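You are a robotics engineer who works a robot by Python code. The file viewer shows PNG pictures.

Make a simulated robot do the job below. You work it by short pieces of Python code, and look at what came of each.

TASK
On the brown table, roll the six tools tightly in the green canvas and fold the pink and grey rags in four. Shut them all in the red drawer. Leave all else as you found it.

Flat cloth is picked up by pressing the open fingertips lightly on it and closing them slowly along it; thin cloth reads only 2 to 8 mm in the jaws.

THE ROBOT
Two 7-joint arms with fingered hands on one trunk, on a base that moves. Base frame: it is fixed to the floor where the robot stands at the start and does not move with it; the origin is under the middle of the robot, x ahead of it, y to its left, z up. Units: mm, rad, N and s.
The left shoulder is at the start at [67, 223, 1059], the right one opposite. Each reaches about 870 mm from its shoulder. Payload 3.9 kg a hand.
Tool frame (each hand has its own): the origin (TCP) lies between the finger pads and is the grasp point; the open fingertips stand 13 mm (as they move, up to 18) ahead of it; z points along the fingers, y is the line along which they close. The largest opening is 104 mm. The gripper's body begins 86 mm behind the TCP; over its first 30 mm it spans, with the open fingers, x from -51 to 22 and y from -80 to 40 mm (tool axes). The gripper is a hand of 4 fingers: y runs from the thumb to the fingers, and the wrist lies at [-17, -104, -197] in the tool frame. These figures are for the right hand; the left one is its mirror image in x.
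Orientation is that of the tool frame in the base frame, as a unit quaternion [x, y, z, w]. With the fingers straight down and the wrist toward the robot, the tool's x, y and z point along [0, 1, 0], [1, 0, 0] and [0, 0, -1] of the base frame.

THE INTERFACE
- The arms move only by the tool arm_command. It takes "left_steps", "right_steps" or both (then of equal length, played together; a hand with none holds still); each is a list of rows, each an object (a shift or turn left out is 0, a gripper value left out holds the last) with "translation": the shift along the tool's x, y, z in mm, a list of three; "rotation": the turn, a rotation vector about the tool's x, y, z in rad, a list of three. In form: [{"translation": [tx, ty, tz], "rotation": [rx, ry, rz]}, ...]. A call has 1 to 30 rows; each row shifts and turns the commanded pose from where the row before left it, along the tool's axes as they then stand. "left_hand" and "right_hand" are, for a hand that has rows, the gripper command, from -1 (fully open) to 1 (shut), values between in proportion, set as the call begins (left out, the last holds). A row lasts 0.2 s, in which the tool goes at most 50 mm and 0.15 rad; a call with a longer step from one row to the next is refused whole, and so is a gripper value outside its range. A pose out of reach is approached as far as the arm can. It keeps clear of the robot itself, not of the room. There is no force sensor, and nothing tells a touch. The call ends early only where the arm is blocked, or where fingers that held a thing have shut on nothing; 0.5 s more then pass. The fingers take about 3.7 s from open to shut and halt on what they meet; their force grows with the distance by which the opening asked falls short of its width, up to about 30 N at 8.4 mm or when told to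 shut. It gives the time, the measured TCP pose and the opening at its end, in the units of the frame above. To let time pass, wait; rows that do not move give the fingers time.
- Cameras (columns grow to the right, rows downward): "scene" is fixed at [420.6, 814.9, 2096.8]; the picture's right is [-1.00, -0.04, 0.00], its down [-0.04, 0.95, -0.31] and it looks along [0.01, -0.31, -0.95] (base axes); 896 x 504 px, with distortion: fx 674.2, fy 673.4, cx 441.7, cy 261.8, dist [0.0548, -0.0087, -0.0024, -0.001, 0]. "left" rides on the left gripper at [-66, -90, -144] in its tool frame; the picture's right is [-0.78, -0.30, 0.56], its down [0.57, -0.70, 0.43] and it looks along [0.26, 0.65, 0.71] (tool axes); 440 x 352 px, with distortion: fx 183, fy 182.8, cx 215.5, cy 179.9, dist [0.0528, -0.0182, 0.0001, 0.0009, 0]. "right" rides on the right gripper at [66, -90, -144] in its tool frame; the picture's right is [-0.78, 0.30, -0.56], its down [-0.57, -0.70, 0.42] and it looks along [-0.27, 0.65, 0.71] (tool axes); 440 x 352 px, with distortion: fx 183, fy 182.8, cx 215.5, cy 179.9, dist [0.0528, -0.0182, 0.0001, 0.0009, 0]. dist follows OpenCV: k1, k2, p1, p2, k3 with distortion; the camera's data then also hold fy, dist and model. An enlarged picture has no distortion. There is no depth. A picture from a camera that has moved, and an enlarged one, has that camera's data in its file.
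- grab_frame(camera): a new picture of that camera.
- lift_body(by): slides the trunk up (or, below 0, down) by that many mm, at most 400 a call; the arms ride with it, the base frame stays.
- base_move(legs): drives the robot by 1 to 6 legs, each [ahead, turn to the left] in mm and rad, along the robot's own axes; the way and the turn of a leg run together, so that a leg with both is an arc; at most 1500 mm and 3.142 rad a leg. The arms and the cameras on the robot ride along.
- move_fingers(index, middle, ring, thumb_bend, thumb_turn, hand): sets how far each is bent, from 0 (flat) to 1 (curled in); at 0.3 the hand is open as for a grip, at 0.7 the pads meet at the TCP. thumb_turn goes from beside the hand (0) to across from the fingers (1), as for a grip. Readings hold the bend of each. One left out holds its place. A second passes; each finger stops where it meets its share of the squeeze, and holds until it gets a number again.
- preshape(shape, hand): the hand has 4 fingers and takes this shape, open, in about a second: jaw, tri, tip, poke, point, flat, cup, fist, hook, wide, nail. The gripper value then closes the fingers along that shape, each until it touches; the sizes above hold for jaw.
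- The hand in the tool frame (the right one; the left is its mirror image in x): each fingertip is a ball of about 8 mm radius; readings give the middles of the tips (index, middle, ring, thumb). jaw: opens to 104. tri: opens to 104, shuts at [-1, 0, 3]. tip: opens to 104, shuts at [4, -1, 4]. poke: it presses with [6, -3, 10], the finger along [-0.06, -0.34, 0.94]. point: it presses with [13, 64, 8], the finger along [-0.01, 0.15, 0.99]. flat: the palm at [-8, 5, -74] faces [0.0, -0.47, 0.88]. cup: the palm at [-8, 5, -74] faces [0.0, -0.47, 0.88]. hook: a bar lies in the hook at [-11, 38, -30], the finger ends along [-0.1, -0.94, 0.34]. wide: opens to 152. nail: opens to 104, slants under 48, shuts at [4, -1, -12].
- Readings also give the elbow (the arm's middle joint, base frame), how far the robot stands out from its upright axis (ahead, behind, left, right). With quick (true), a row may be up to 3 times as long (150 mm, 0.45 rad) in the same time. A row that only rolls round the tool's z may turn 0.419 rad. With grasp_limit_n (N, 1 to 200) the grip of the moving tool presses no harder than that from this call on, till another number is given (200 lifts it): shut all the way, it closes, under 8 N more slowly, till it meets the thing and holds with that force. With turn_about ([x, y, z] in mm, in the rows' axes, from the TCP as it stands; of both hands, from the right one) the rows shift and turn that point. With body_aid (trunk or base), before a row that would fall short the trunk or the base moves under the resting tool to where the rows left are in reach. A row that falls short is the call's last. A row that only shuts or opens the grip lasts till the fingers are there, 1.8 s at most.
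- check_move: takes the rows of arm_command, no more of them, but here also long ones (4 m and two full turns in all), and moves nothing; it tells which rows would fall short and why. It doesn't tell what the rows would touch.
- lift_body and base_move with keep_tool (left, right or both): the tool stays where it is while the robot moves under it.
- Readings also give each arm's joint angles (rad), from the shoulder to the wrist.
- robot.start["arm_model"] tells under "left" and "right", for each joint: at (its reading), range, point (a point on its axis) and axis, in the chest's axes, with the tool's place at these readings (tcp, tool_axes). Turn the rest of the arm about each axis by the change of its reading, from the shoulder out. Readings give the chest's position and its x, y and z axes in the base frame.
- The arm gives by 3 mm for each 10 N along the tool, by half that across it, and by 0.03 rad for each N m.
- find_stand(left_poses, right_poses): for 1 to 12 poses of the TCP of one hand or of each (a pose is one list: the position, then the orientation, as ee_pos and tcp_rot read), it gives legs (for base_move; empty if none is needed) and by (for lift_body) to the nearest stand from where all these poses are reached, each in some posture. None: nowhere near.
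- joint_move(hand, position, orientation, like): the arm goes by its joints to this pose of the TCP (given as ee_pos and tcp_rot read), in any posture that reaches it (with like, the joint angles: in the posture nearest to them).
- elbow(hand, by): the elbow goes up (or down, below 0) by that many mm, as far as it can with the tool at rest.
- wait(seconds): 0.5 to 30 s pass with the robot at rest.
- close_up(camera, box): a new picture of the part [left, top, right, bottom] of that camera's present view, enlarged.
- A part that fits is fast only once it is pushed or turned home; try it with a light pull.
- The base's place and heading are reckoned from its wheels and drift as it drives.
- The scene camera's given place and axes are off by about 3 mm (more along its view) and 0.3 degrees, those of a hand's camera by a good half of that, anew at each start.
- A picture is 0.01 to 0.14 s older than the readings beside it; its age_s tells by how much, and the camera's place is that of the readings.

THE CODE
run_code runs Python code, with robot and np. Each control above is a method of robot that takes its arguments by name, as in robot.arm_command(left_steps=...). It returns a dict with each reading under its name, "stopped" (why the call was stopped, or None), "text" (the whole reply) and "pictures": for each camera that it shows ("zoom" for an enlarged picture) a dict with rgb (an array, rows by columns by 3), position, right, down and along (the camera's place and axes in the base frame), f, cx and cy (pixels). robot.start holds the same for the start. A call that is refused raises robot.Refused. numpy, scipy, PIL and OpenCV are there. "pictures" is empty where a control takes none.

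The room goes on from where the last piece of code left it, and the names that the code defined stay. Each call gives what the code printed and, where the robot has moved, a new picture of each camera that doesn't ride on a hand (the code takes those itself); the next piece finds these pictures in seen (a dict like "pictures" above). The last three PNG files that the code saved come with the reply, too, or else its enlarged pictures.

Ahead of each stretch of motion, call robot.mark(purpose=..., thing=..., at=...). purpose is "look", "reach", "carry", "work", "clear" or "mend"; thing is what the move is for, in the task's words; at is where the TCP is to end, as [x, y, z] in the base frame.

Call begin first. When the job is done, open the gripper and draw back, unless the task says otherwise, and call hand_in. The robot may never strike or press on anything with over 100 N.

Request:
begin()

```text
The code runs in /workdir/runs/start0.
clock: 0.0
left_ee_pos: [397.6, 462.5, 969.4]
left_tcp_rot: [0.706, 0.708, -0.003, 0.003]
left_gripper_width: 103.6
left_shape: jaw
left_bend: [0.3, 0.3, 0.3, 0.3, 0.98]
left_fingertips: [[-11.7, 59.1, 2.3], [10.8, 60.1, 4.3], [34.7, 60.6, -0.4], [0.1, -60.0, 1.2]]
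left_joint angles: [-0.145, 0.941, 0.803, 2.327, 1.229, -1.792, 0.236]
left_elbow: [56.0, 468.9, 905.1]
right_ee_pos: [498.9, 59.9, 963.7]
right_tcp_rot: [0.705, 0.71, -0.002, -0.002]
right_gripper_width: 103.6
right_shape: jaw
right_bend: [0.3, 0.3, 0.3, 0.3, 0.98]
right_fingertips: [[12.6, 58.7, 3.1], [-11.2, 60.1, 3.8], [-33.9, 58.6, -0.2], [0.3, -60.0, 1.0]]
right_joint angles: [1.627, 0.723, -1.11, 1.775, -1.99, 1.607, -1.796]
right_elbow: [364.0, -297.9, 1134.8]
trunk travel left (down, up): [-512.0, 428.0]
robot x, y, heading: [2.0, -1.6, -0.001]
stands out: [580.0, 240.0, 540.0, 360.0]
chest position: [0.2, 0.4, 1058.8]
chest axes: [[1.0, 0.0, -0.0001], [0.0, 1.0, -0.0002], [0.0001, 0.0002, 1.0]]
at 0 s; pictures: scene
```

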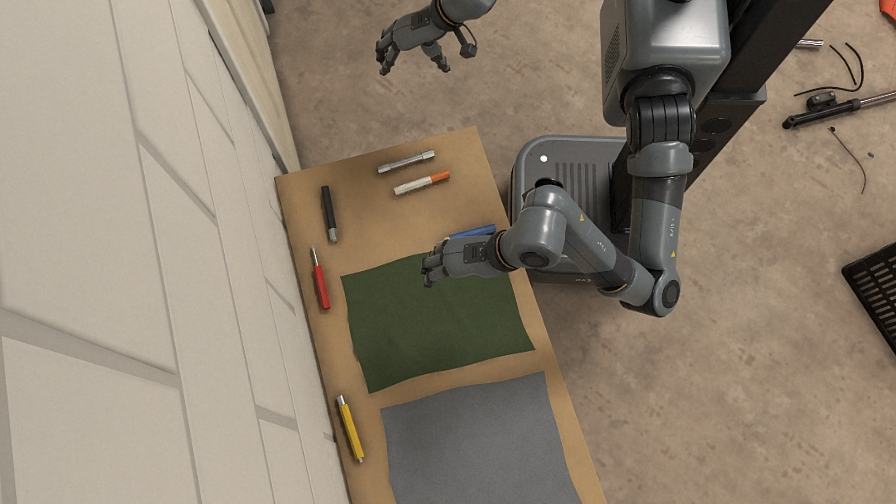

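```python
from PIL import Image
import cv2, json
def save(p,name,scale=1):
    im=Image.fromarray(np.asarray(p['rgb']).astype(np.uint8))
    if scale!=1: im=im.resize((int(im.width*scale),int(im.height*scale)),Image.LANCZOS)
    im.save(name)
print(robot.start.keys())
print(robot.start['text'])
print(robot.start['arm_model'])
for c in ['left','right','scene']:
    r=robot.grab_frame(camera=c)
    p=r['pictures'][c]
    print({k:v for k,v in p.items() if k!='rgb'})
    save(p,c+'.png',2)
```

```text
dict_keys(['stopped', 'text', 'clock', 'left_ee_pos', 'left_tcp_rot', 'left_gripper_width', 'left_shape', 'left_bend', 'left_fingertips', 'left_joint angles', 'left_elbow', 'right_ee_pos', 'right_tcp_rot', 'right_gripper_width', 'right_shape', 'right_bend', 'right_fingertips', 'right_joint angles', 'right_elbow', 'trunk travel left (down, up)', 'robot x, y, heading', 'stands out', 'chest position', 'chest axes', 'pictures', 'arm_model'])
clock: 0.0
left_ee_pos: [397.6, 462.5, 969.4]
left_tcp_rot: [0.706, 0.708, -0.003, 0.003]
left_gripper_width: 103.6
left_shape: jaw
left_bend: [0.3, 0.3, 0.3, 0.3, 0.98]
left_fingertips: [[-11.7, 59.1, 2.3], [10.8, 60.1, 4.3], [34.7, 60.6, -0.4], [0.1, -60.0, 1.2]]
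left_joint angles: [-0.145, 0.941, 0.803, 2.327, 1.229, -1.792, 0.236]
left_elbow: [56.0, 468.9, 905.1]
right_ee_pos: [498.9, 59.9, 963.7]
right_tcp_rot: [0.705, 0.71, -0.002, -0.002]
right_gripper_width: 103.6
right_shape: jaw
right_bend: [0.3, 0.3, 0.3, 0.3, 0.98]
right_fingertips: [[12.6, 58.7, 3.1], [-11.2, 60.1, 3.8], [-33.9, 58.6, -0.2], [0.3, -60.0, 1.0]]
right_joint angles: [1.627, 0.723, -1.11, 1.775, -1.99, 1.607, -1.796]
right_elbow: [364.0, -297.9, 1134.8]
trunk travel left (down, up): [-512.0, 428.0]
robot x, y, heading: [2.0, -1.6, -0.001]
stands out: [580.0, 240.0, 540.0, 360.0]
chest position: [0.2, 0.4, 1058.8]
chest axes: [[1.0, 0.0, -0.0001], [0.0, 1.0, -0.0002], [0.0001, 0.0002, 1.0]]
{'left': {'at': [-0.14521, 0.94021, 0.80285, 2.3267, 1.22801, -1.79193, 0.23614], 'range': [[-1.15192, 2.96706], [-0.40143, 2.56563], [-2.56563, 2.56563], [0.03491, 2.51327], [-2.86234, 2.86234], [-2.00713, 2.00713], [-3.00197, 3.00197]], 'point': [[69.8, 153.4, 0.1], [66.9, 222.8, 0.3], [56.8, 292.7, -50.1], [55.7, 469.2, -153.5], [136.6, 471.9, -74.6], [292.9, 480.5, 107.1], [326.0, 480.2, 63.2]], 'axis': [[0.0, -0.9553, -0.2957], [0.9895, 0.0428, -0.1381], [0.116, -0.8053, 0.5814], [0.6518, -0.38, -0.6563], [-0.6249, 0.2212, -0.7487], [-0.1857, -0.9736, -0.1327], [-0.6027, 0.0062, 0.798]], 'slides': [False, False, False, False, False, False, False], 'tcp': [397.6, 462.2, -89.2], 'tool_axes': [[-0.0011, 1.0, -0.0085], [1.0, 0.0011, 0.0011], [0.0011, -0.0085, -1.0]]}, 'right': {'at': [1.62734, 0.72222, -1.11038, 1.77465, -1.99002, 1.60832, -1.79559], 'range': [[-1.15192, 2.96706], [-0.40143, 2.56563], [-2.56563, 2.56563], [0.03491, 2.51327], [-2.86234, 2.86234], [-2.00713, 2.00713], [-3.00197, 3.00197]], 'point': [[69.8, -153.7, 0.1], [90.4, -216.8, 20.8], [169.4, -249.4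, 35.6], [363.9, -298.3, 76.1], [408.9, -197.4, 100.1], [395.4, 42.0, 102.2], [428.3, 42.3, 58.1]], 'axis': [[0.0, -0.9554, 0.2954], [0.0566, -0.2949, -0.9539], [0.9107, -0.3763, 0.1704], [-0.2325, -0.1261, 0.9644], [0.15, 0.9751, 0.1636], [-0.7831, 0.2182, -0.5823], [0.5974, 0.0042, -0.8019]], 'slides': [False, False, False, False, False, False, False], 'tcp': [498.7, 59.6, -94.9], 'tool_axes': [[-0.0064, 1.0, 0.0005], [1.0, 0.0064, -0.0055], [-0.0055, 0.0005, -1.0]]}}
{'position': array([ 308.4,  397.6, 1113.7]), 'right': array([-0.2961, -0.7807, -0.5503]), 'down': array([-0.7021,  0.5685, -0.4289]), 'along': array([ 0.6476,  0.2593, -0.7165]), 'f': 183.0, 'cx': 215.5, 'cy': 179.9, 'fy': 182.8, 'dist': array([ 0.0528, -0.0182,  0.0001,  0.0009,  0.    ]), 'model': 'radial', 'age_s': 0.047}
{'position': array([ 409.6,  124.8, 1108.3]), 'right': array([ 0.3053, -0.7742,  0.5544]), 'down': array([-0.7006, -0.5769, -0.4199]), 'along': array([ 0.6449, -0.2603, -0.7186]), 'f': 183.0, 'cx': 215.5, 'cy': 179.9, 'fy': 182.8, 'dist': array([ 0.0528, -0.0182,  0.0001,  0.0009,  0.    ]), 'model': 'radial', 'age_s': 0.029}
{'position': array([ 420.6,  814.9, 2096.8]), 'right': array([-0.999 , -0.0438,  0.    ]), 'down': array([-0.0417,  0.9513, -0.3053]), 'along': array([ 0.0134, -0.3051, -0.9522]), 'f': 674.2, 'cx': 441.7, 'cy': 261.8, 'fy': 673.4, 'dist': array([ 0.0548, -0.0087, -0.0024, -0.001 ,  0.    ]), 'model': 'radial', 'age_s': 0.023}
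at 0 s; pictures: left.png, right.png, scene.png
```

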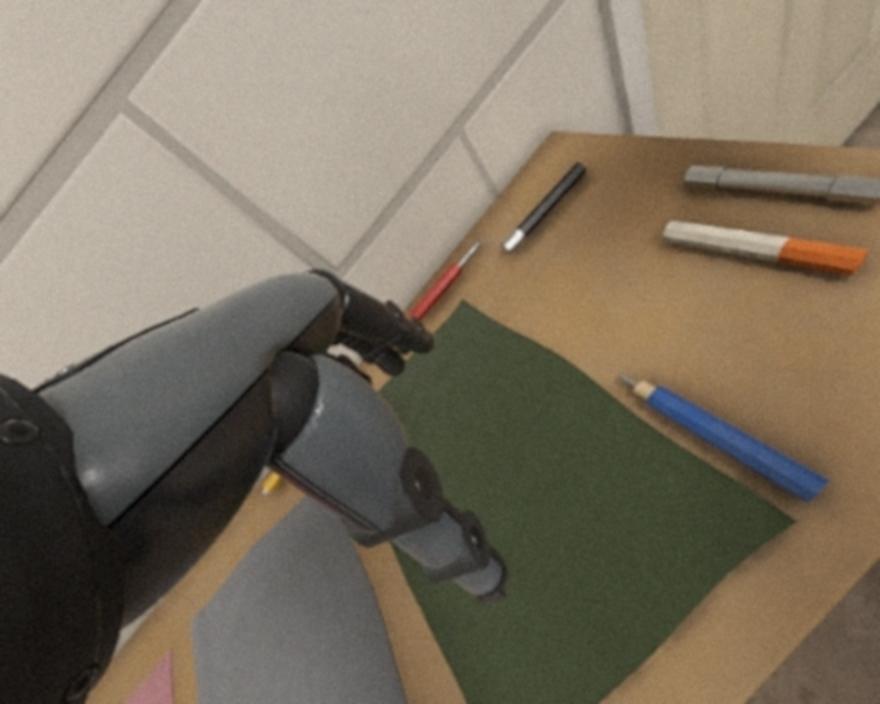

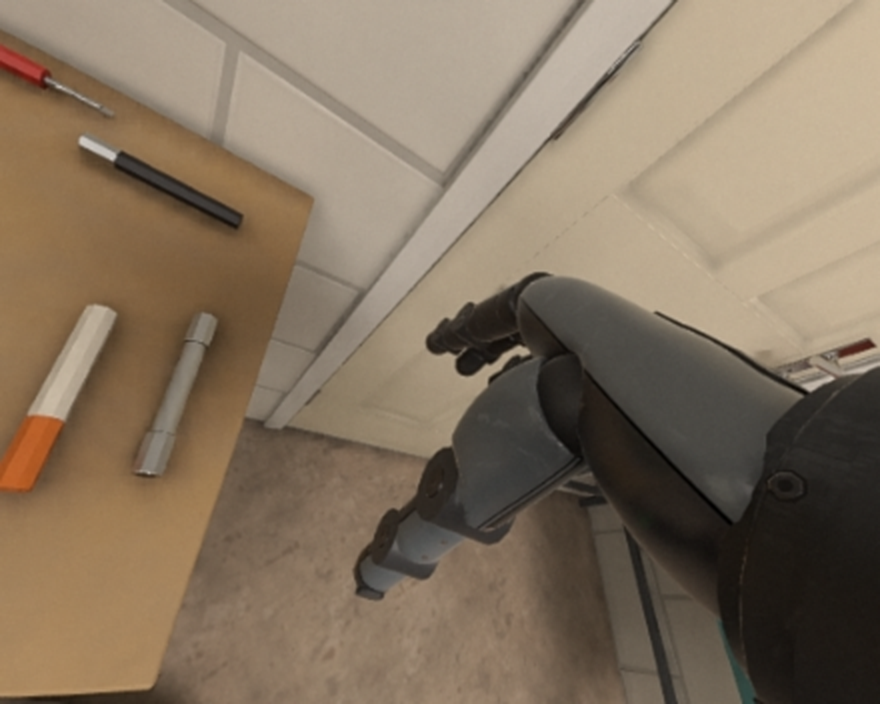

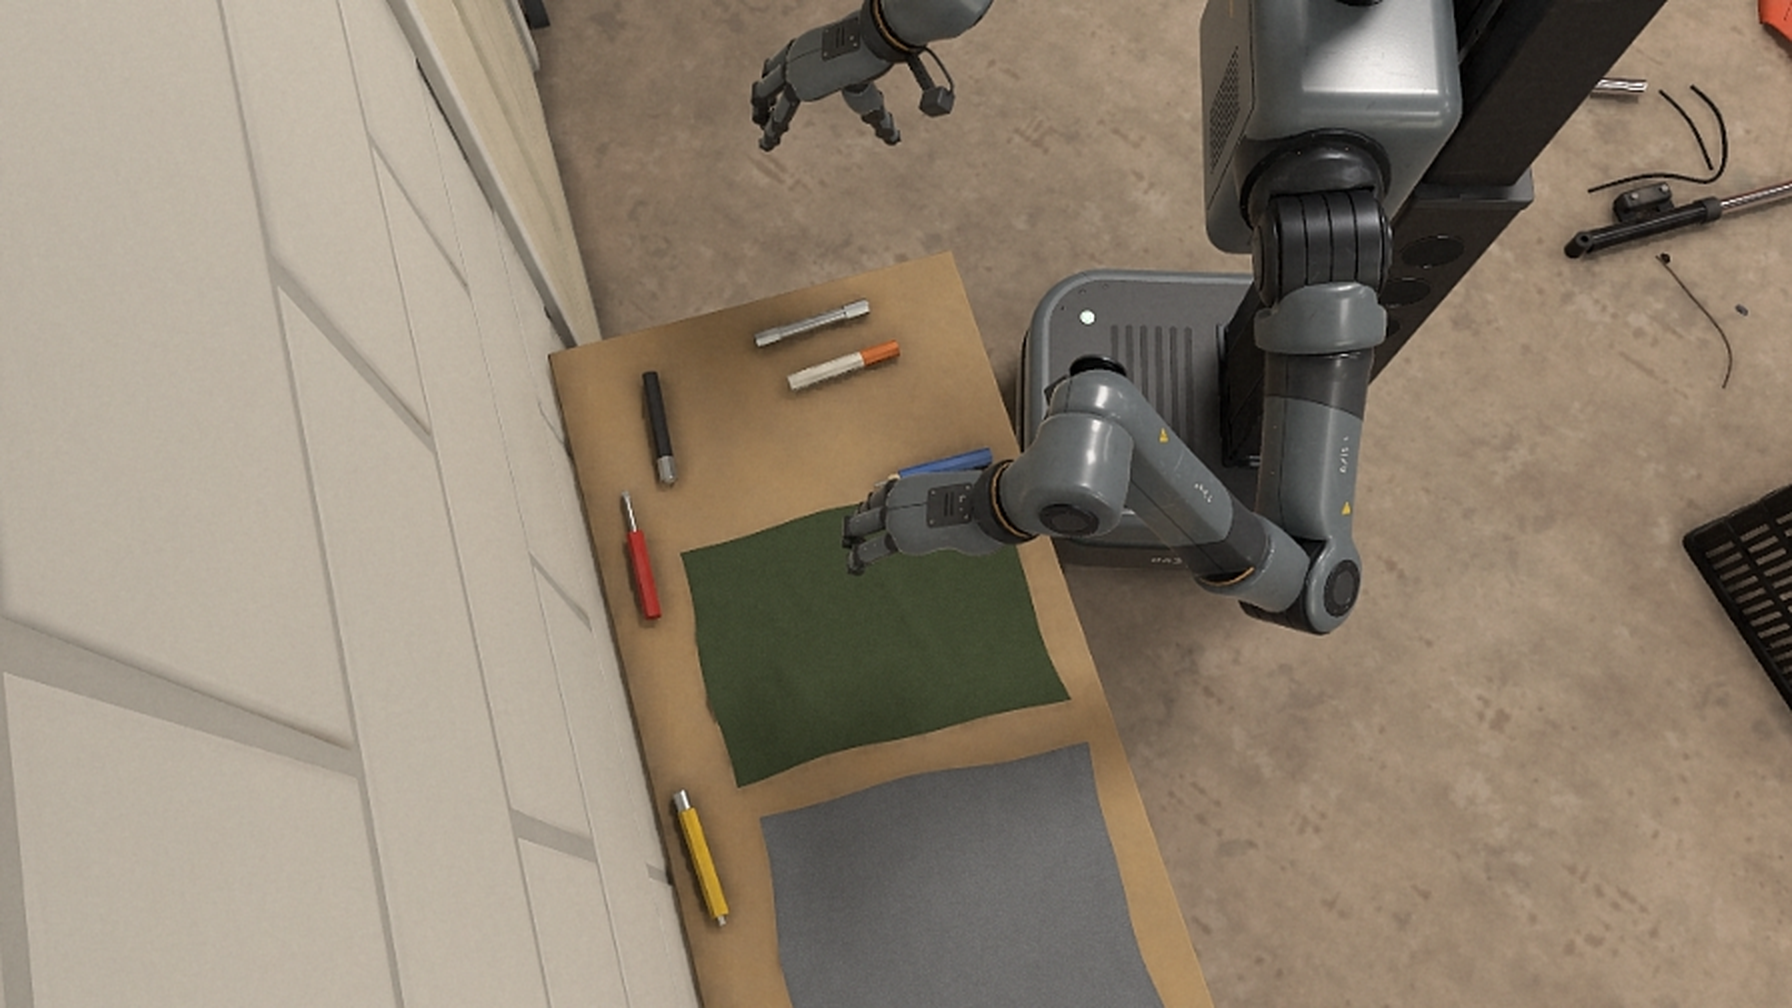

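```python
from scipy.spatial.transform import Rotation as R
def ray(p,u,v):
    f=p['f']; fy=p.get('fy',f)
    if p.get('dist') is not None and np.any(p['dist']):
        K=np.array([[f,0,p['cx']],[0,fy,p['cy']],[0,0,1.]])
        x,y=cv2.undistortPoints(np.array([[[u,v]]],float),K,np.array(p['dist'],float))[0,0]
    else: x,y=(u-p['cx'])/f,(v-p['cy'])/fy
    d=np.array(p['along'])+x*np.array(p['right'])+y*np.array(p['down'])
    return np.array(p['position'],float),d/np.linalg.norm(d)
def onz(p,u,v,z):
    o,d=ray(p,u,v); return o+d*(z-o[2])/d[2]
def proj(p,X):
    X=np.atleast_2d(np.array(X,float))-p['position']
    c=np.stack([X@p['right'],X@p['down'],X@p['along']],1)
    f=p['f']; fy=p.get('fy',f)
    x=c[:,0]/c[:,2]; y=c[:,1]/c[:,2]
    if p.get('dist') is not None:
        k1,k2,p1,p2,k3=p['dist']; r2=x*x+y*y
        s=1+k1*r2+k2*r2*r2+k3*r2**3
        x,y=x*s+2*p1*x*y+p2*(r2+2*x*x), y*s+p1*(r2+2*y*y)+2*p2*x*y
    return np.stack([f*x+p['cx'],fy*y+p['cy']],1)
def tri(*obs):
    A=np.zeros((3,3));b=np.zeros(3);rs=[]
    for p,u,v in obs:
        o,d=ray(p,u,v);M=np.eye(3)-np.outer(d,d);A+=M;b+=M@o;rs.append((o,d))
    X=np.linalg.solve(A,b)
    return X,[round(float(np.linalg.norm(np.cross(X-o,d))),1) for o,d in rs]
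def grab(c): return robot.grab_frame(camera=c)['pictures'][c]
def zoom(c,box):
    return robot.close_up(camera=c,box=list(box))['pictures']['zoom']
S0=grab('scene');L0=grab('left');R0=grab('right')
np.set_printoptions(precision=1,suppress=True)
print(tri((S0,275,177),(L0,276,66),(R0,156,99)))
print(tri((S0,475,126),(R0,76,343.5)))
print(tri((S0,340.7,276),(L0,232,150)))
print(tri((S0,313,246),(L0,239.5,121),(R0,56.5,57)))
print(tri((S0,334,242),(L0,253,123),(R0,40,70)))
z1=zoom('scene',[260,110,560,335]);print({k:v for k,v in z1.items() if k!='rgb'},z1['rgb'].shape);save(z1,'z1.png')
z2=zoom('scene',[310,250,630,504]);save(z2,'z2.png')
```

```text
(array([793.4, 229.3, 796.2]), [3.7, 3.8, 7.2])
(array([375.9,  86.7, 797.6]), [4.9, 4.9])
(array([638.8, 439.8, 801.9]), [1.1, 1.1])
(array([697.7, 382.7, 805.5]), [4.0, 4.8, 5.9])
(array([654.3, 368. , 807.4]), [4.2, 6.1, 8.7])
{'position': array([ 420.6,  814.9, 2096.8]), 'right': array([-1., -0.,  0.]), 'down': array([-0. ,  1. , -0.3]), 'along': array([ 0. , -0.3, -1. ]), 'f': 1517.5, 'cx': 518.4, 'cy': 340.5, 'age_s': 0.023} (506, 896, 3)
at 0 s; pictures: z1.png, z2.png
```

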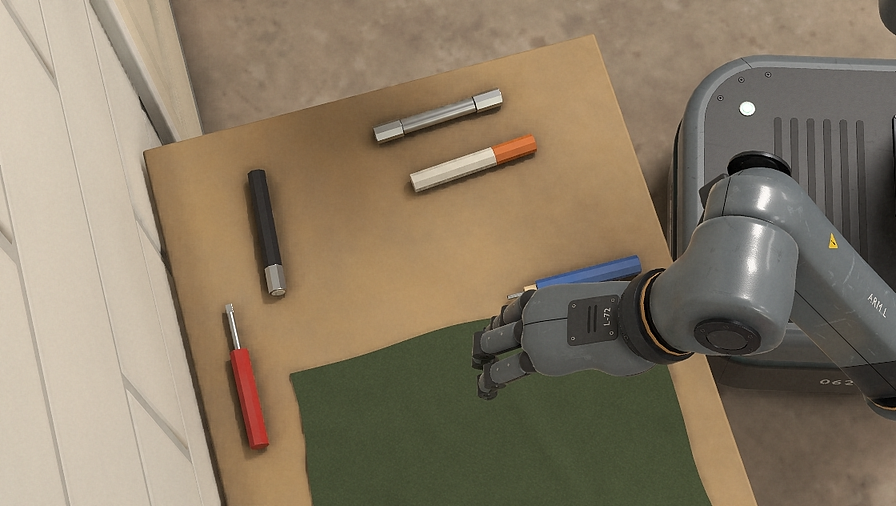

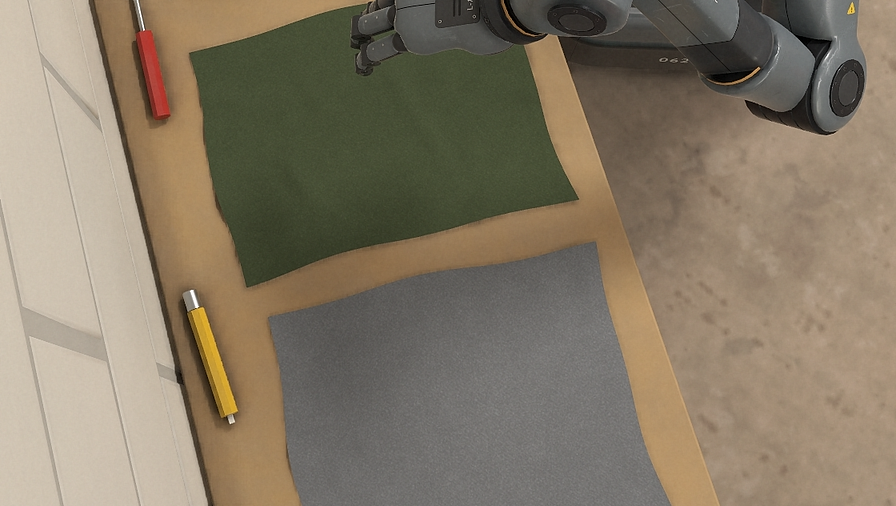

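```python
np.set_printoptions(precision=3,suppress=True)
ZT=798
def ortho(p,z,x0,x1,y0,y1,s=1.0,grid=50,fr=None,draw=True):
    # picture: up = +x, left = +y   (fr: optional frame (origin, angle))
    W=int((y1-y0)*s);H=int((x1-x0)*s)
    yy=y1-(np.arange(W)+.5)/s; xx=x1-(np.arange(H)+.5)/s
    X,Y=np.meshgrid(xx,yy,indexing='ij')
    P=np.stack([X.ravel(),Y.ravel(),np.full(X.size,z)],1)
    if fr is not None: P=fr(P)
    uv=proj(p,P); dep=(P-p['position'])@p['along']
    c=P-p['position']; rr=np.hypot(c@p['right'],c@p['down'])/np.maximum(dep,1e-6)
    uv[(dep<=0)|(rr>1.75)]=-10
    im=cv2.remap(np.asarray(p['rgb']).astype(np.uint8),uv[:,0].reshape(H,W).astype(np.float32),uv[:,1].reshape(H,W).astype(np.float32),cv2.INTER_CUBIC)
    im=np.ascontiguousarray(im)
    if draw:
        ov=im.copy()
        for x in range(int(np.ceil(x0/grid))*grid,int(x1)+1,grid):
            r=int((x1-x)*s);cv2.line(ov,(0,r),(W,r),(0,255,255),1)
        for y in range(int(np.ceil(y0/grid))*grid,int(y1)+1,grid):
            c=int((y1-y)*s);cv2.line(ov,(c,0),(c,H),(0,255,255),1)
        im=cv2.addWeighted(ov,.3,im,.7,0)
        for x in range(int(np.ceil(x0/grid))*grid,int(x1)+1,grid):
            r=int((x1-x)*s);cv2.putText(im,str(x),(2,r-2),0,.4,(255,255,0),1)
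        for y in range(int(np.ceil(y0/grid))*grid,int(y1)+1,grid):
            c=int((y1-y)*s);cv2.putText(im,str(y),(c+1,11),0,.4,(255,255,0),1)
    return im
def sv(im,n): Image.fromarray(im).save(n)
for uv in [(275,177),(475,126),(606,503),(349,503),(508,218),(550,340)]:
    print(uv,onz(S0,*uv,ZT))
sv(ortho(S0,ZT,0,900,0,1000,1.1),'a.png')
sv(ortho(L0,ZT,0,900,0,1500,0.9),'b.png')
```

```text
(275, 177) [796.124 227.56  798.   ]
(475, 126) [380.581  88.285 798.   ]
(606, 503) [122.819 842.896 798.   ]
(349, 503) [585.728 863.616 798.   ]
(508, 218) [306.29  297.823 798.   ]
(550, 340) [221.037 549.645 798.   ]
at 0 s; pictures: a.png, b.png
```

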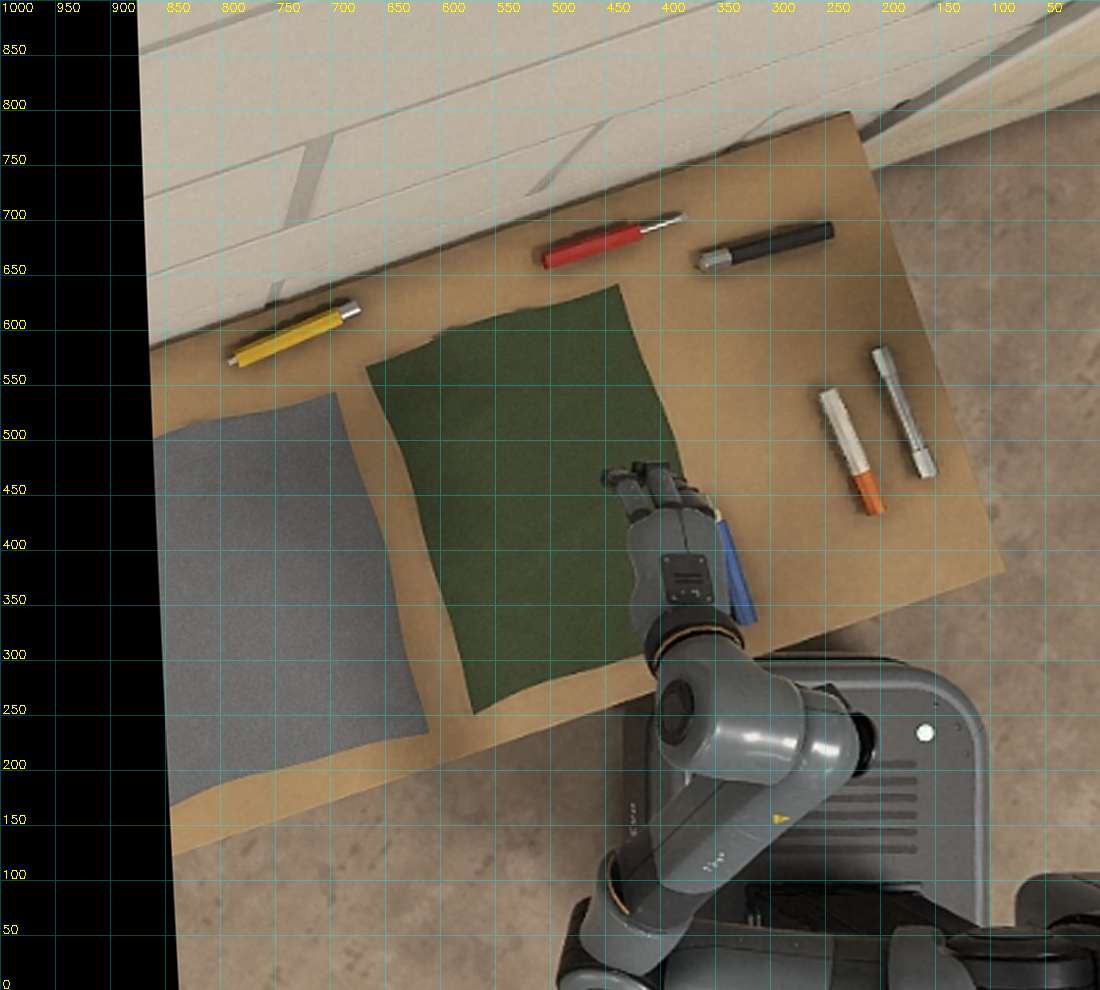

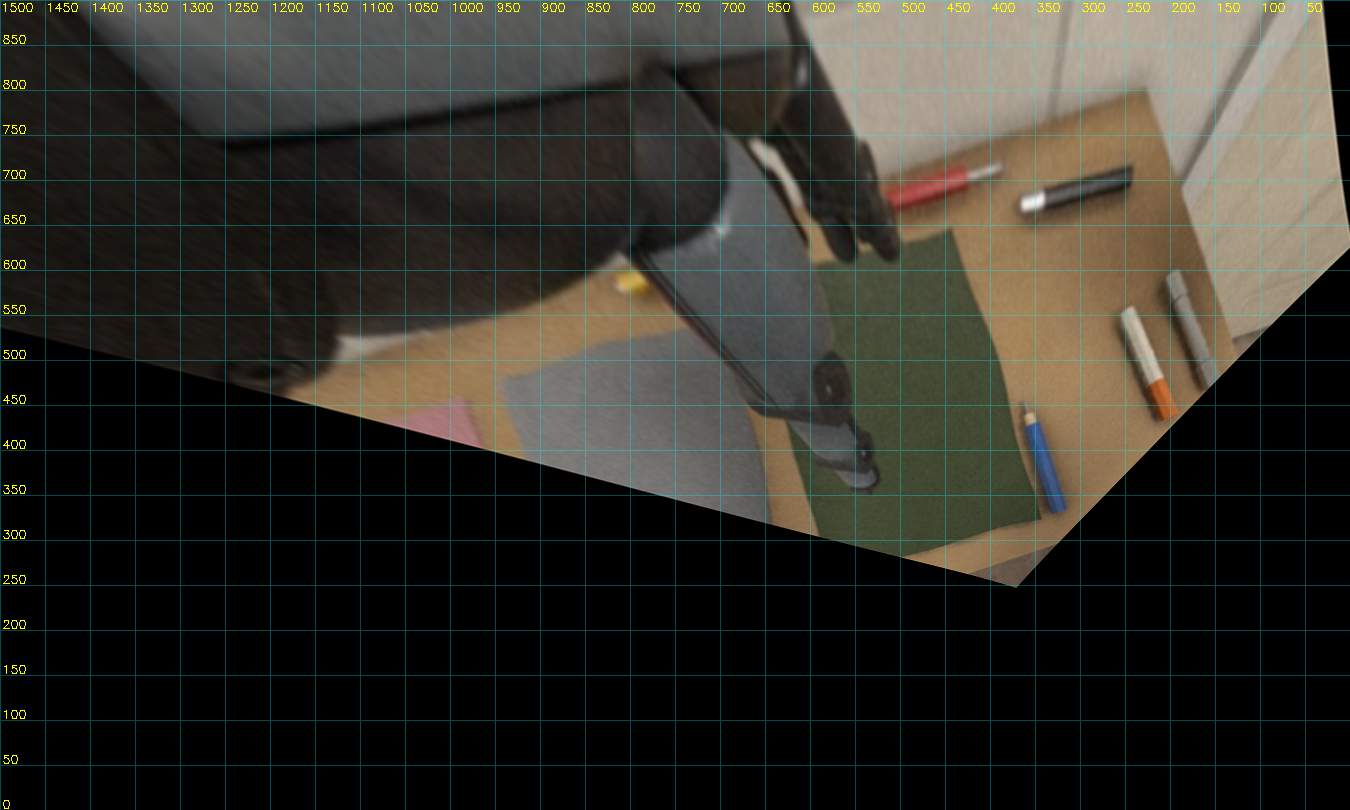

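```python
z=zoom('right',[340,130,440,210]);save(z,'z1.png',2)
z=zoom('scene',[740,0,896,200]);save(z,'z2.png')
z=zoom('right',[240,210,440,352]);save(z,'z3.png',2)
```

```text
at 0 s; pictures: z1.png, z2.png, z3.png
```

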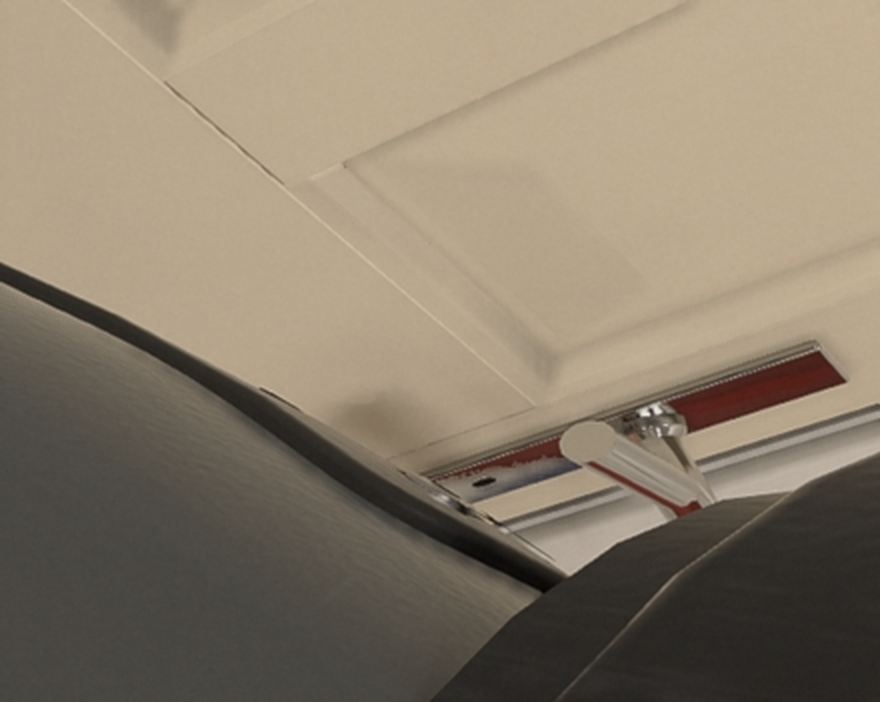

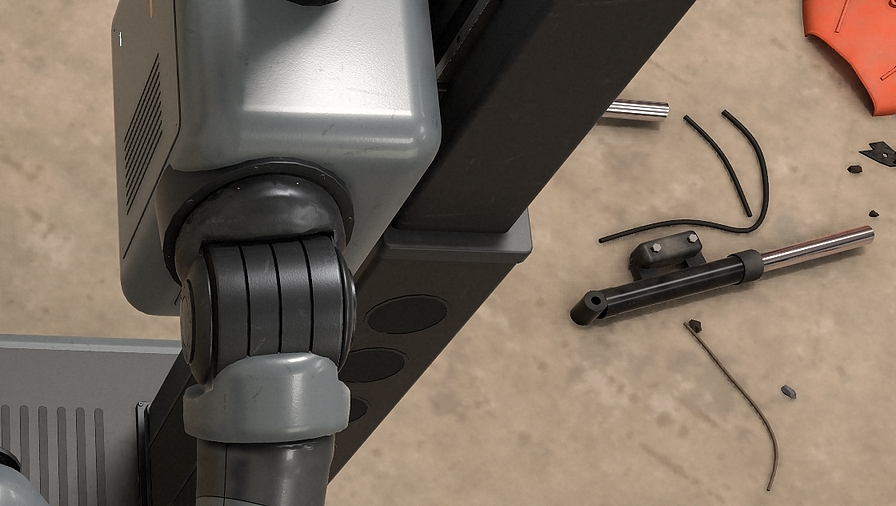

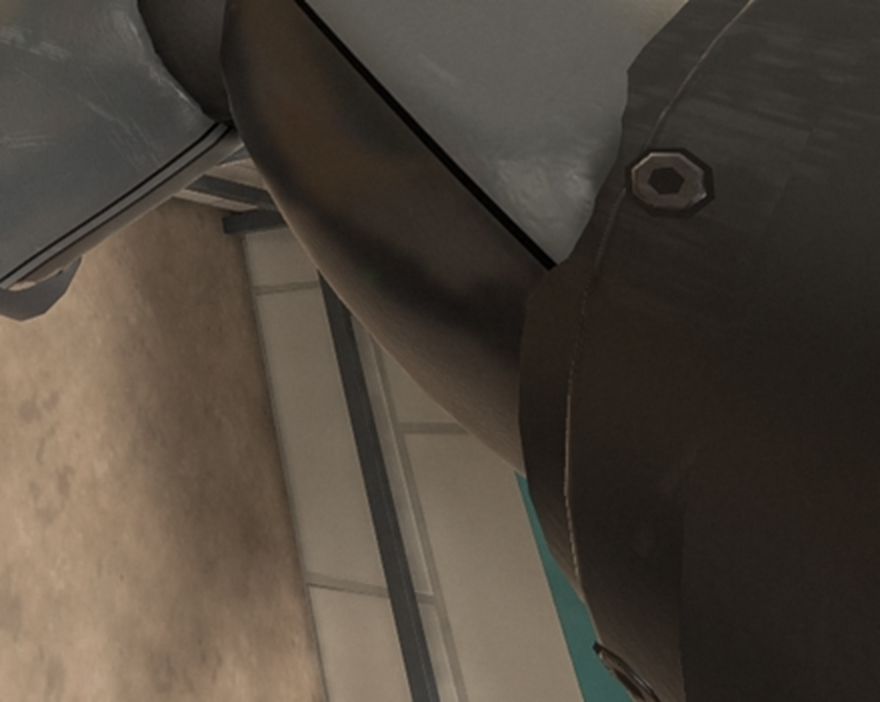

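```python
TH=np.radians(18.86); O=np.array([379.5,87.5,0]); U=np.array([np.cos(TH),np.sin(TH),0]); V=np.array([-np.sin(TH),np.cos(TH),0]); Z=np.array([0,0,1.])
MT=np.stack([U,V,Z],1)
def T2B(P): return np.asarray(P,float)@MT.T+O
def B2T(P): return (np.asarray(P,float)-O)@MT
for z in [150,200,250,300,350]:
    print(z,[onz(S0,*uv,z)[:2].round() for uv in [(580,136),(560,257),(513,200),(522,148)]])
print('robot',B2T([2,-1.6,0]))
print('crate',onz(S0,842,268,250),onz(S0,842,268,0))
# wall foot seen by right camera / door
print('wall foot',B2T(onz(R0,123,209,0)),B2T(onz(R0,135,213,0)),B2T(onz(R0,210,228,0)))
za=zoom('scene',[290,170,420,330]); zb=zoom('scene',[360,130,510,250]); zc=zoom('scene',[300,370,440,480])
a=ortho(za,ZT+9,300,480,50,340,3,grid=20,fr=T2B);sv(a,'a.png')
b=ortho(zb,ZT+9,0,250,0,280,3,grid=20,fr=T2B);sv(b,'b.png')
c=ortho(zc,ZT+9,330,480,440,660,4,grid=20,fr=T2B);sv(c,'c.png')
```

```text
150 [array([  23., -252.]), array([ 90., 160.]), array([235., -21.]), array([ 208., -202.])]
200 [array([  33., -225.]), array([ 98., 177.]), array([239.,   0.]), array([ 214., -176.])]
250 [array([  43., -197.]), array([107., 194.]), array([244.,  22.]), array([ 219., -150.])]
300 [array([  54., -170.]), array([115., 211.]), array([249.,  43.]), array([ 225., -124.])]
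350 [array([  64., -142.]), array([124., 227.]), array([254.,  65.]), array([230., -98.])]
robot [-386.035   37.713    0.   ]
crate [-683.118  193.672  250.   ] [-832.527  109.577    0.   ]
wall foot [430.219 -68.078   0.   ] [ 422.705 -134.825    0.   ] [ 436.827 -647.808    0.   ]
at 0 s; pictures: a.png, b.png, c.png
```

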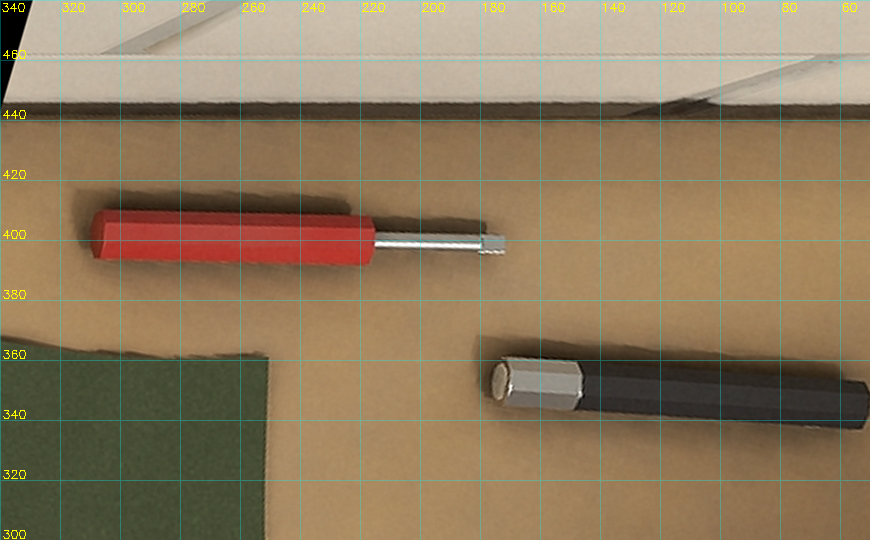

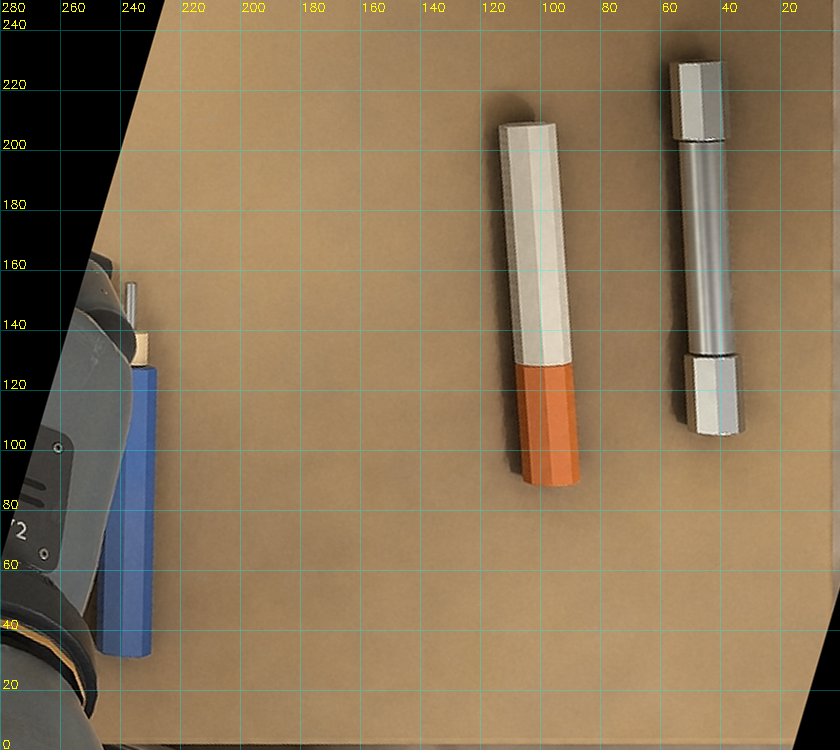

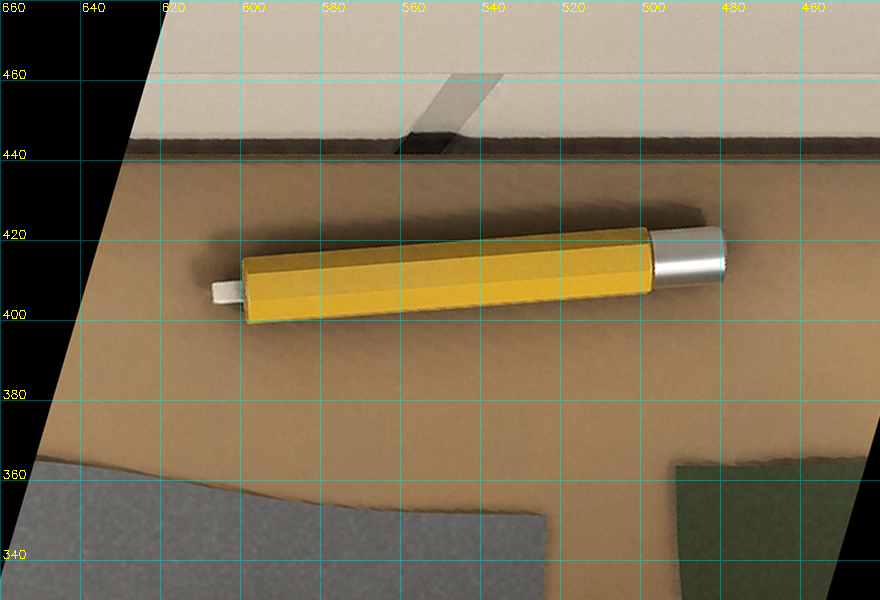

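```python
def show(r,keys=('stopped','clock','robot x, y, heading','left_ee_pos','right_ee_pos','left_gripper_width','right_gripper_width')):
    print({k:r.get(k) for k in keys})
robot.mark(purpose='reach',thing='green canvas',at=list(T2B([130,440,964]).round()))
r=robot.base_move(legs=[[0,1.855]]);show(r);print(r['pictures'].keys())
L1=grab('left');R1=grab('right');save(L1,'left.png',2);save(R1,'right.png',2)
```

```text
{'stopped': None, 'clock': 4.8, 'robot x, y, heading': [1.7, -0.5, 1.918], 'left_ee_pos': [-570.1, 216.5, 969.0], 'right_ee_pos': [-226.5, 449.0, 963.9], 'left_gripper_width': 103.6, 'right_gripper_width': 103.6}
dict_keys([])
at 5 s; pictures: scene, left.png, right.png
```

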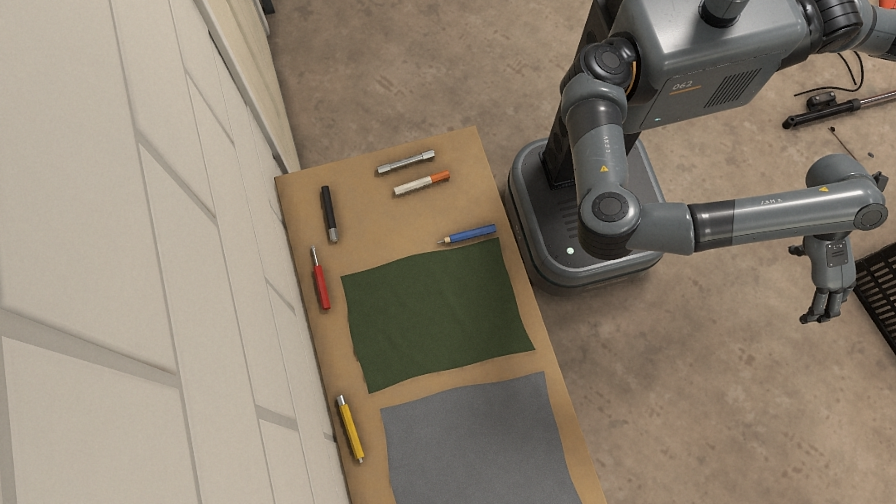

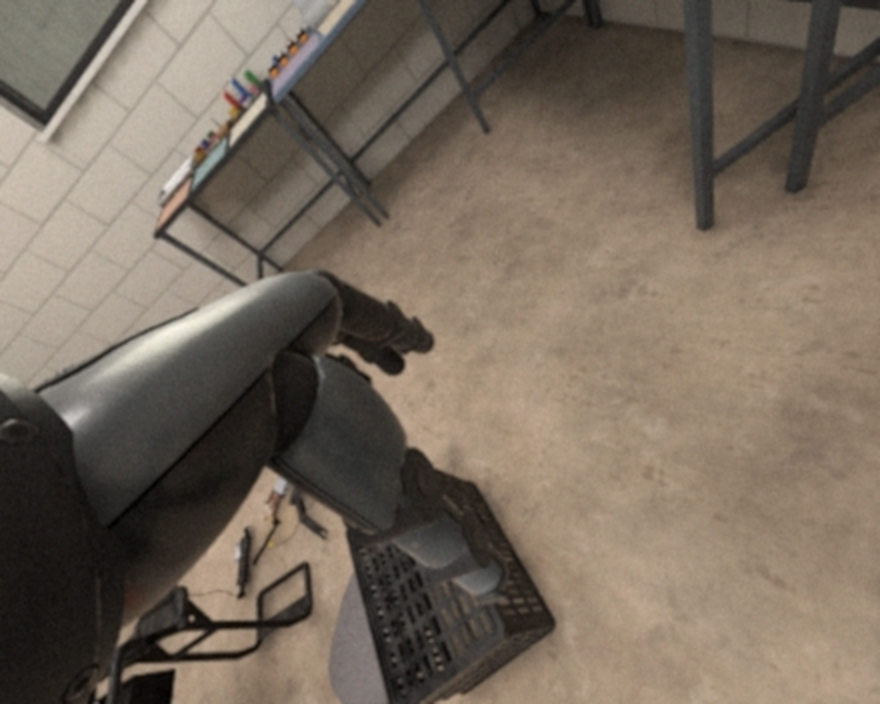

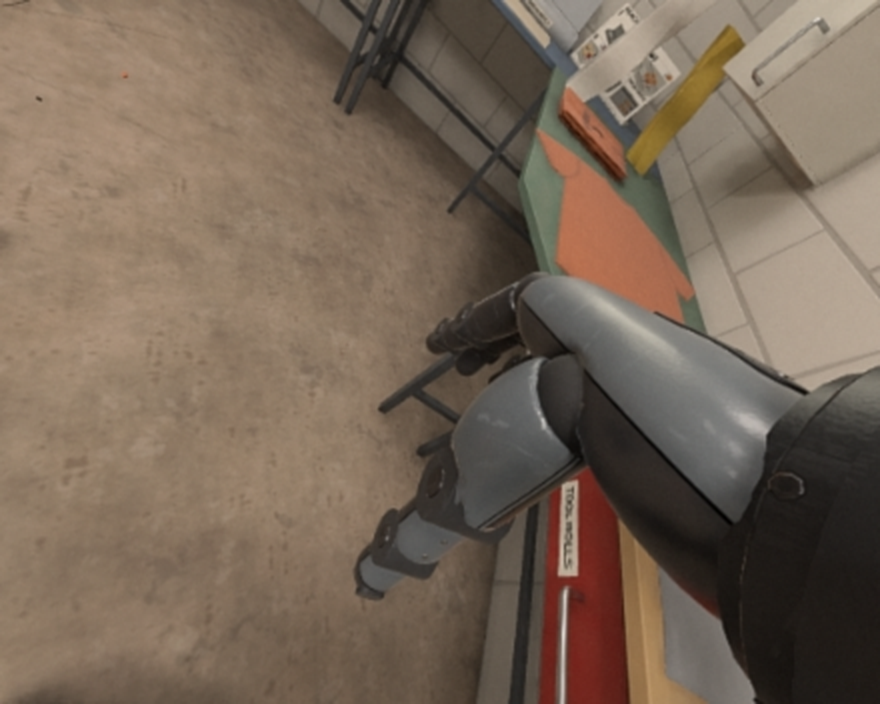

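```python
S1=grab('scene')
ZR1=zoom('right',[225,215,395,352]);save(ZR1,'z1.png',2)
ZC1=zoom('scene',[310,215,580,400]); sv(ortho(ZC1,ZT+2,-10,450,210,560,2.2,grid=20,fr=T2B),'a.png')
ZG1=zoom('scene',[360,350,630,504])
ZB1=zoom('scene',[410,205,520,265])
r=robot.base_move(legs=[[325,-0.03]]);show(r)
L2=grab('left');R2=grab('right');save(R2,'right.png',2)
```

```text
{'stopped': None, 'clock': 6.8, 'robot x, y, heading': [-112.7, 312.9, 1.891], 'left_ee_pos': [-674.2, 549.7, 968.2], 'right_ee_pos': [-323.9, 772.8, 962.5], 'left_gripper_width': 103.6, 'right_gripper_width': 103.6}
at 7 s; pictures: scene, z1.png, a.png, right.png
```

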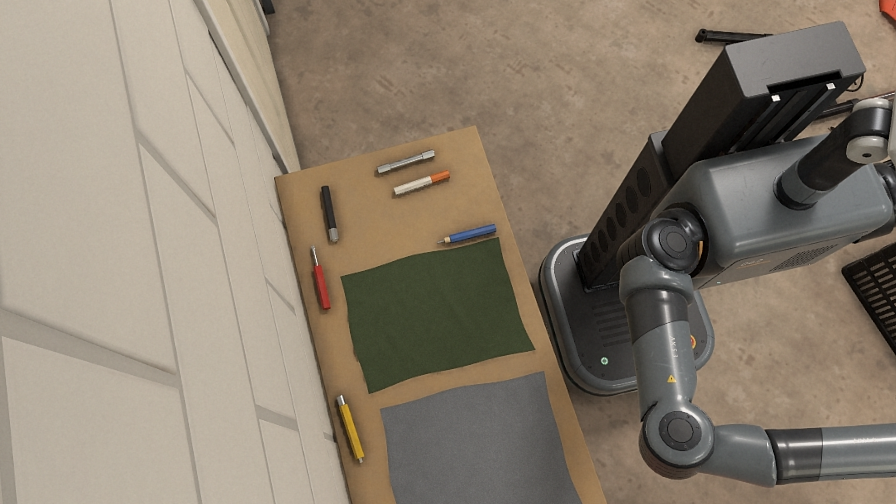

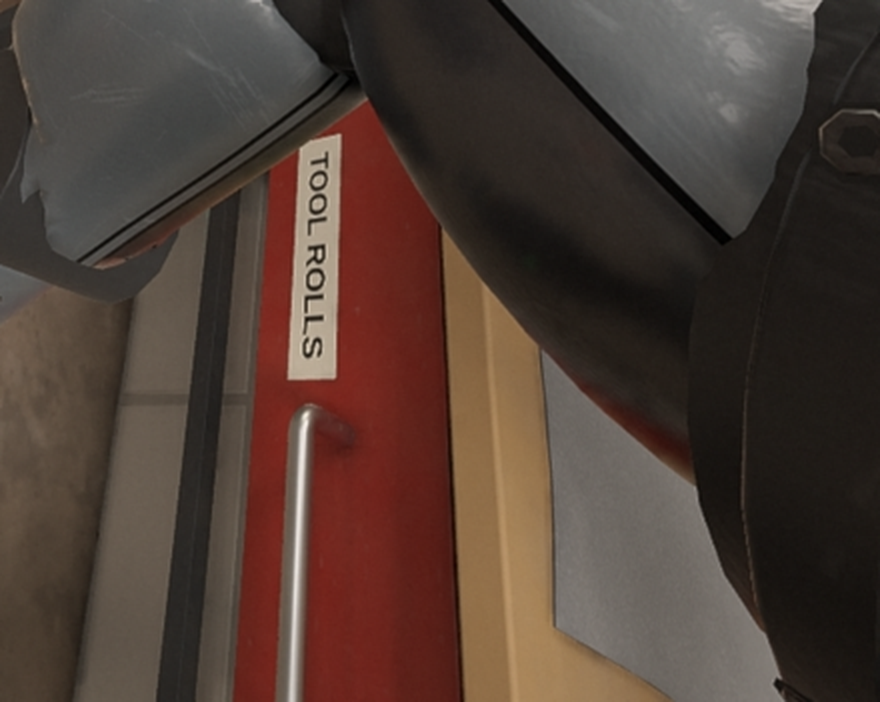

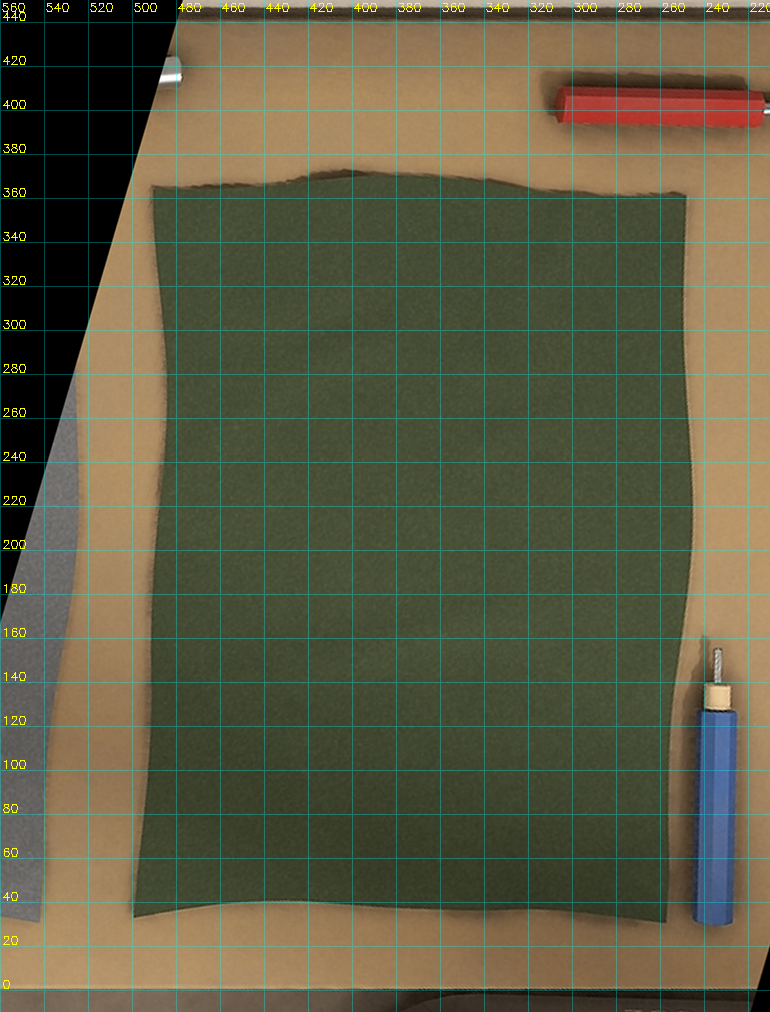

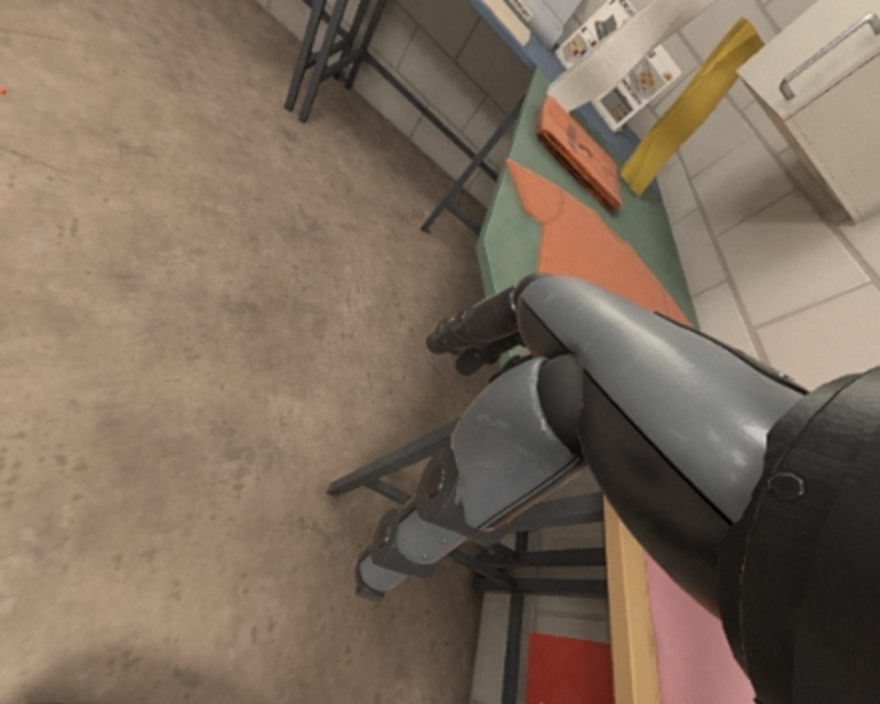

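```python
ZR2=zoom('right',[225,215,395,352])
def onu(p,a,b,u0):
    o,d=ray(p,a,b);o=B2T(o);d=d@MT;return o+d*(u0-o[0])/d[0]
print('table edge',B2T(onz(ZR1,512/2,700/2,ZT)),B2T(onz(ZR1,485/2,290/2,ZT)),'grey corner',B2T(onz(ZR1,554/2,627/2,ZT)))
for u0 in [0,10,20]:
  print(u0,'top',onu(ZR1,463/2,700/2,u0),onu(ZR1,441/2,230/2,u0),'bottom',onu(ZR1,235/2,700/2,u0),onu(ZR1,270/2,170/2,u0),'handle foot',onu(ZR1,347/2,437/2,u0),'left end',onu(R2,264,316,u0),onu(R2,305,322,u0))
save(ZR2,'z1.png',2)
r=robot.base_move(legs=[[35,-1.512]]);show(r);print(B2T([*r['robot x, y, heading'][:2],0]),r['robot x, y, heading'][2]-TH)
L3=grab('left');R3=grab('right');save(L3,'left.png',2);save(R3,'right.png',2)
```

```text
table edge [-34.725 528.367 798.   ] [-42.626 692.103 798.   ] grey corner [ -2.007 562.809 798.   ]
0 top [  0.    529.995 752.543] [  0.    752.412 743.416] bottom [  0.    506.154 620.41 ] [  0.    816.964 601.624] handle foot [  0.    635.904 683.027] left end [  0.    905.944 595.665] [  0.    906.917 735.629]
10 top [ 10.    531.594 745.712] [ 10.    758.283 736.41 ] bottom [ 10.    507.294 611.041] [ 10.    824.075 591.894] handle foot [ 10.    639.536 674.861] left end [ 10.    908.274 585.647] [ 10.    909.266 728.352]
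20 top [ 20.    533.192 738.88 ] [ 20.    764.153 729.403] bottom [ 20.    508.435 601.672] [ 20.    831.185 582.164] handle foot [ 20.    643.169 666.694] left end [ 20.    910.604 575.63 ] [ 20.    911.615 721.075]
{'stopped': None, 'clock': 11.2, 'robot x, y, heading': [-94.6, 343.5, 0.323], 'left_ee_pos': [134.6, 909.3, 968.8], 'right_ee_pos': [358.4, 559.6, 963.6], 'left_gripper_width': 103.6, 'right_gripper_width': 103.6}
[-365.892  395.512    0.   ] -0.006169096926130546
at 11 s; pictures: scene, z1.png, left.png, right.png
```

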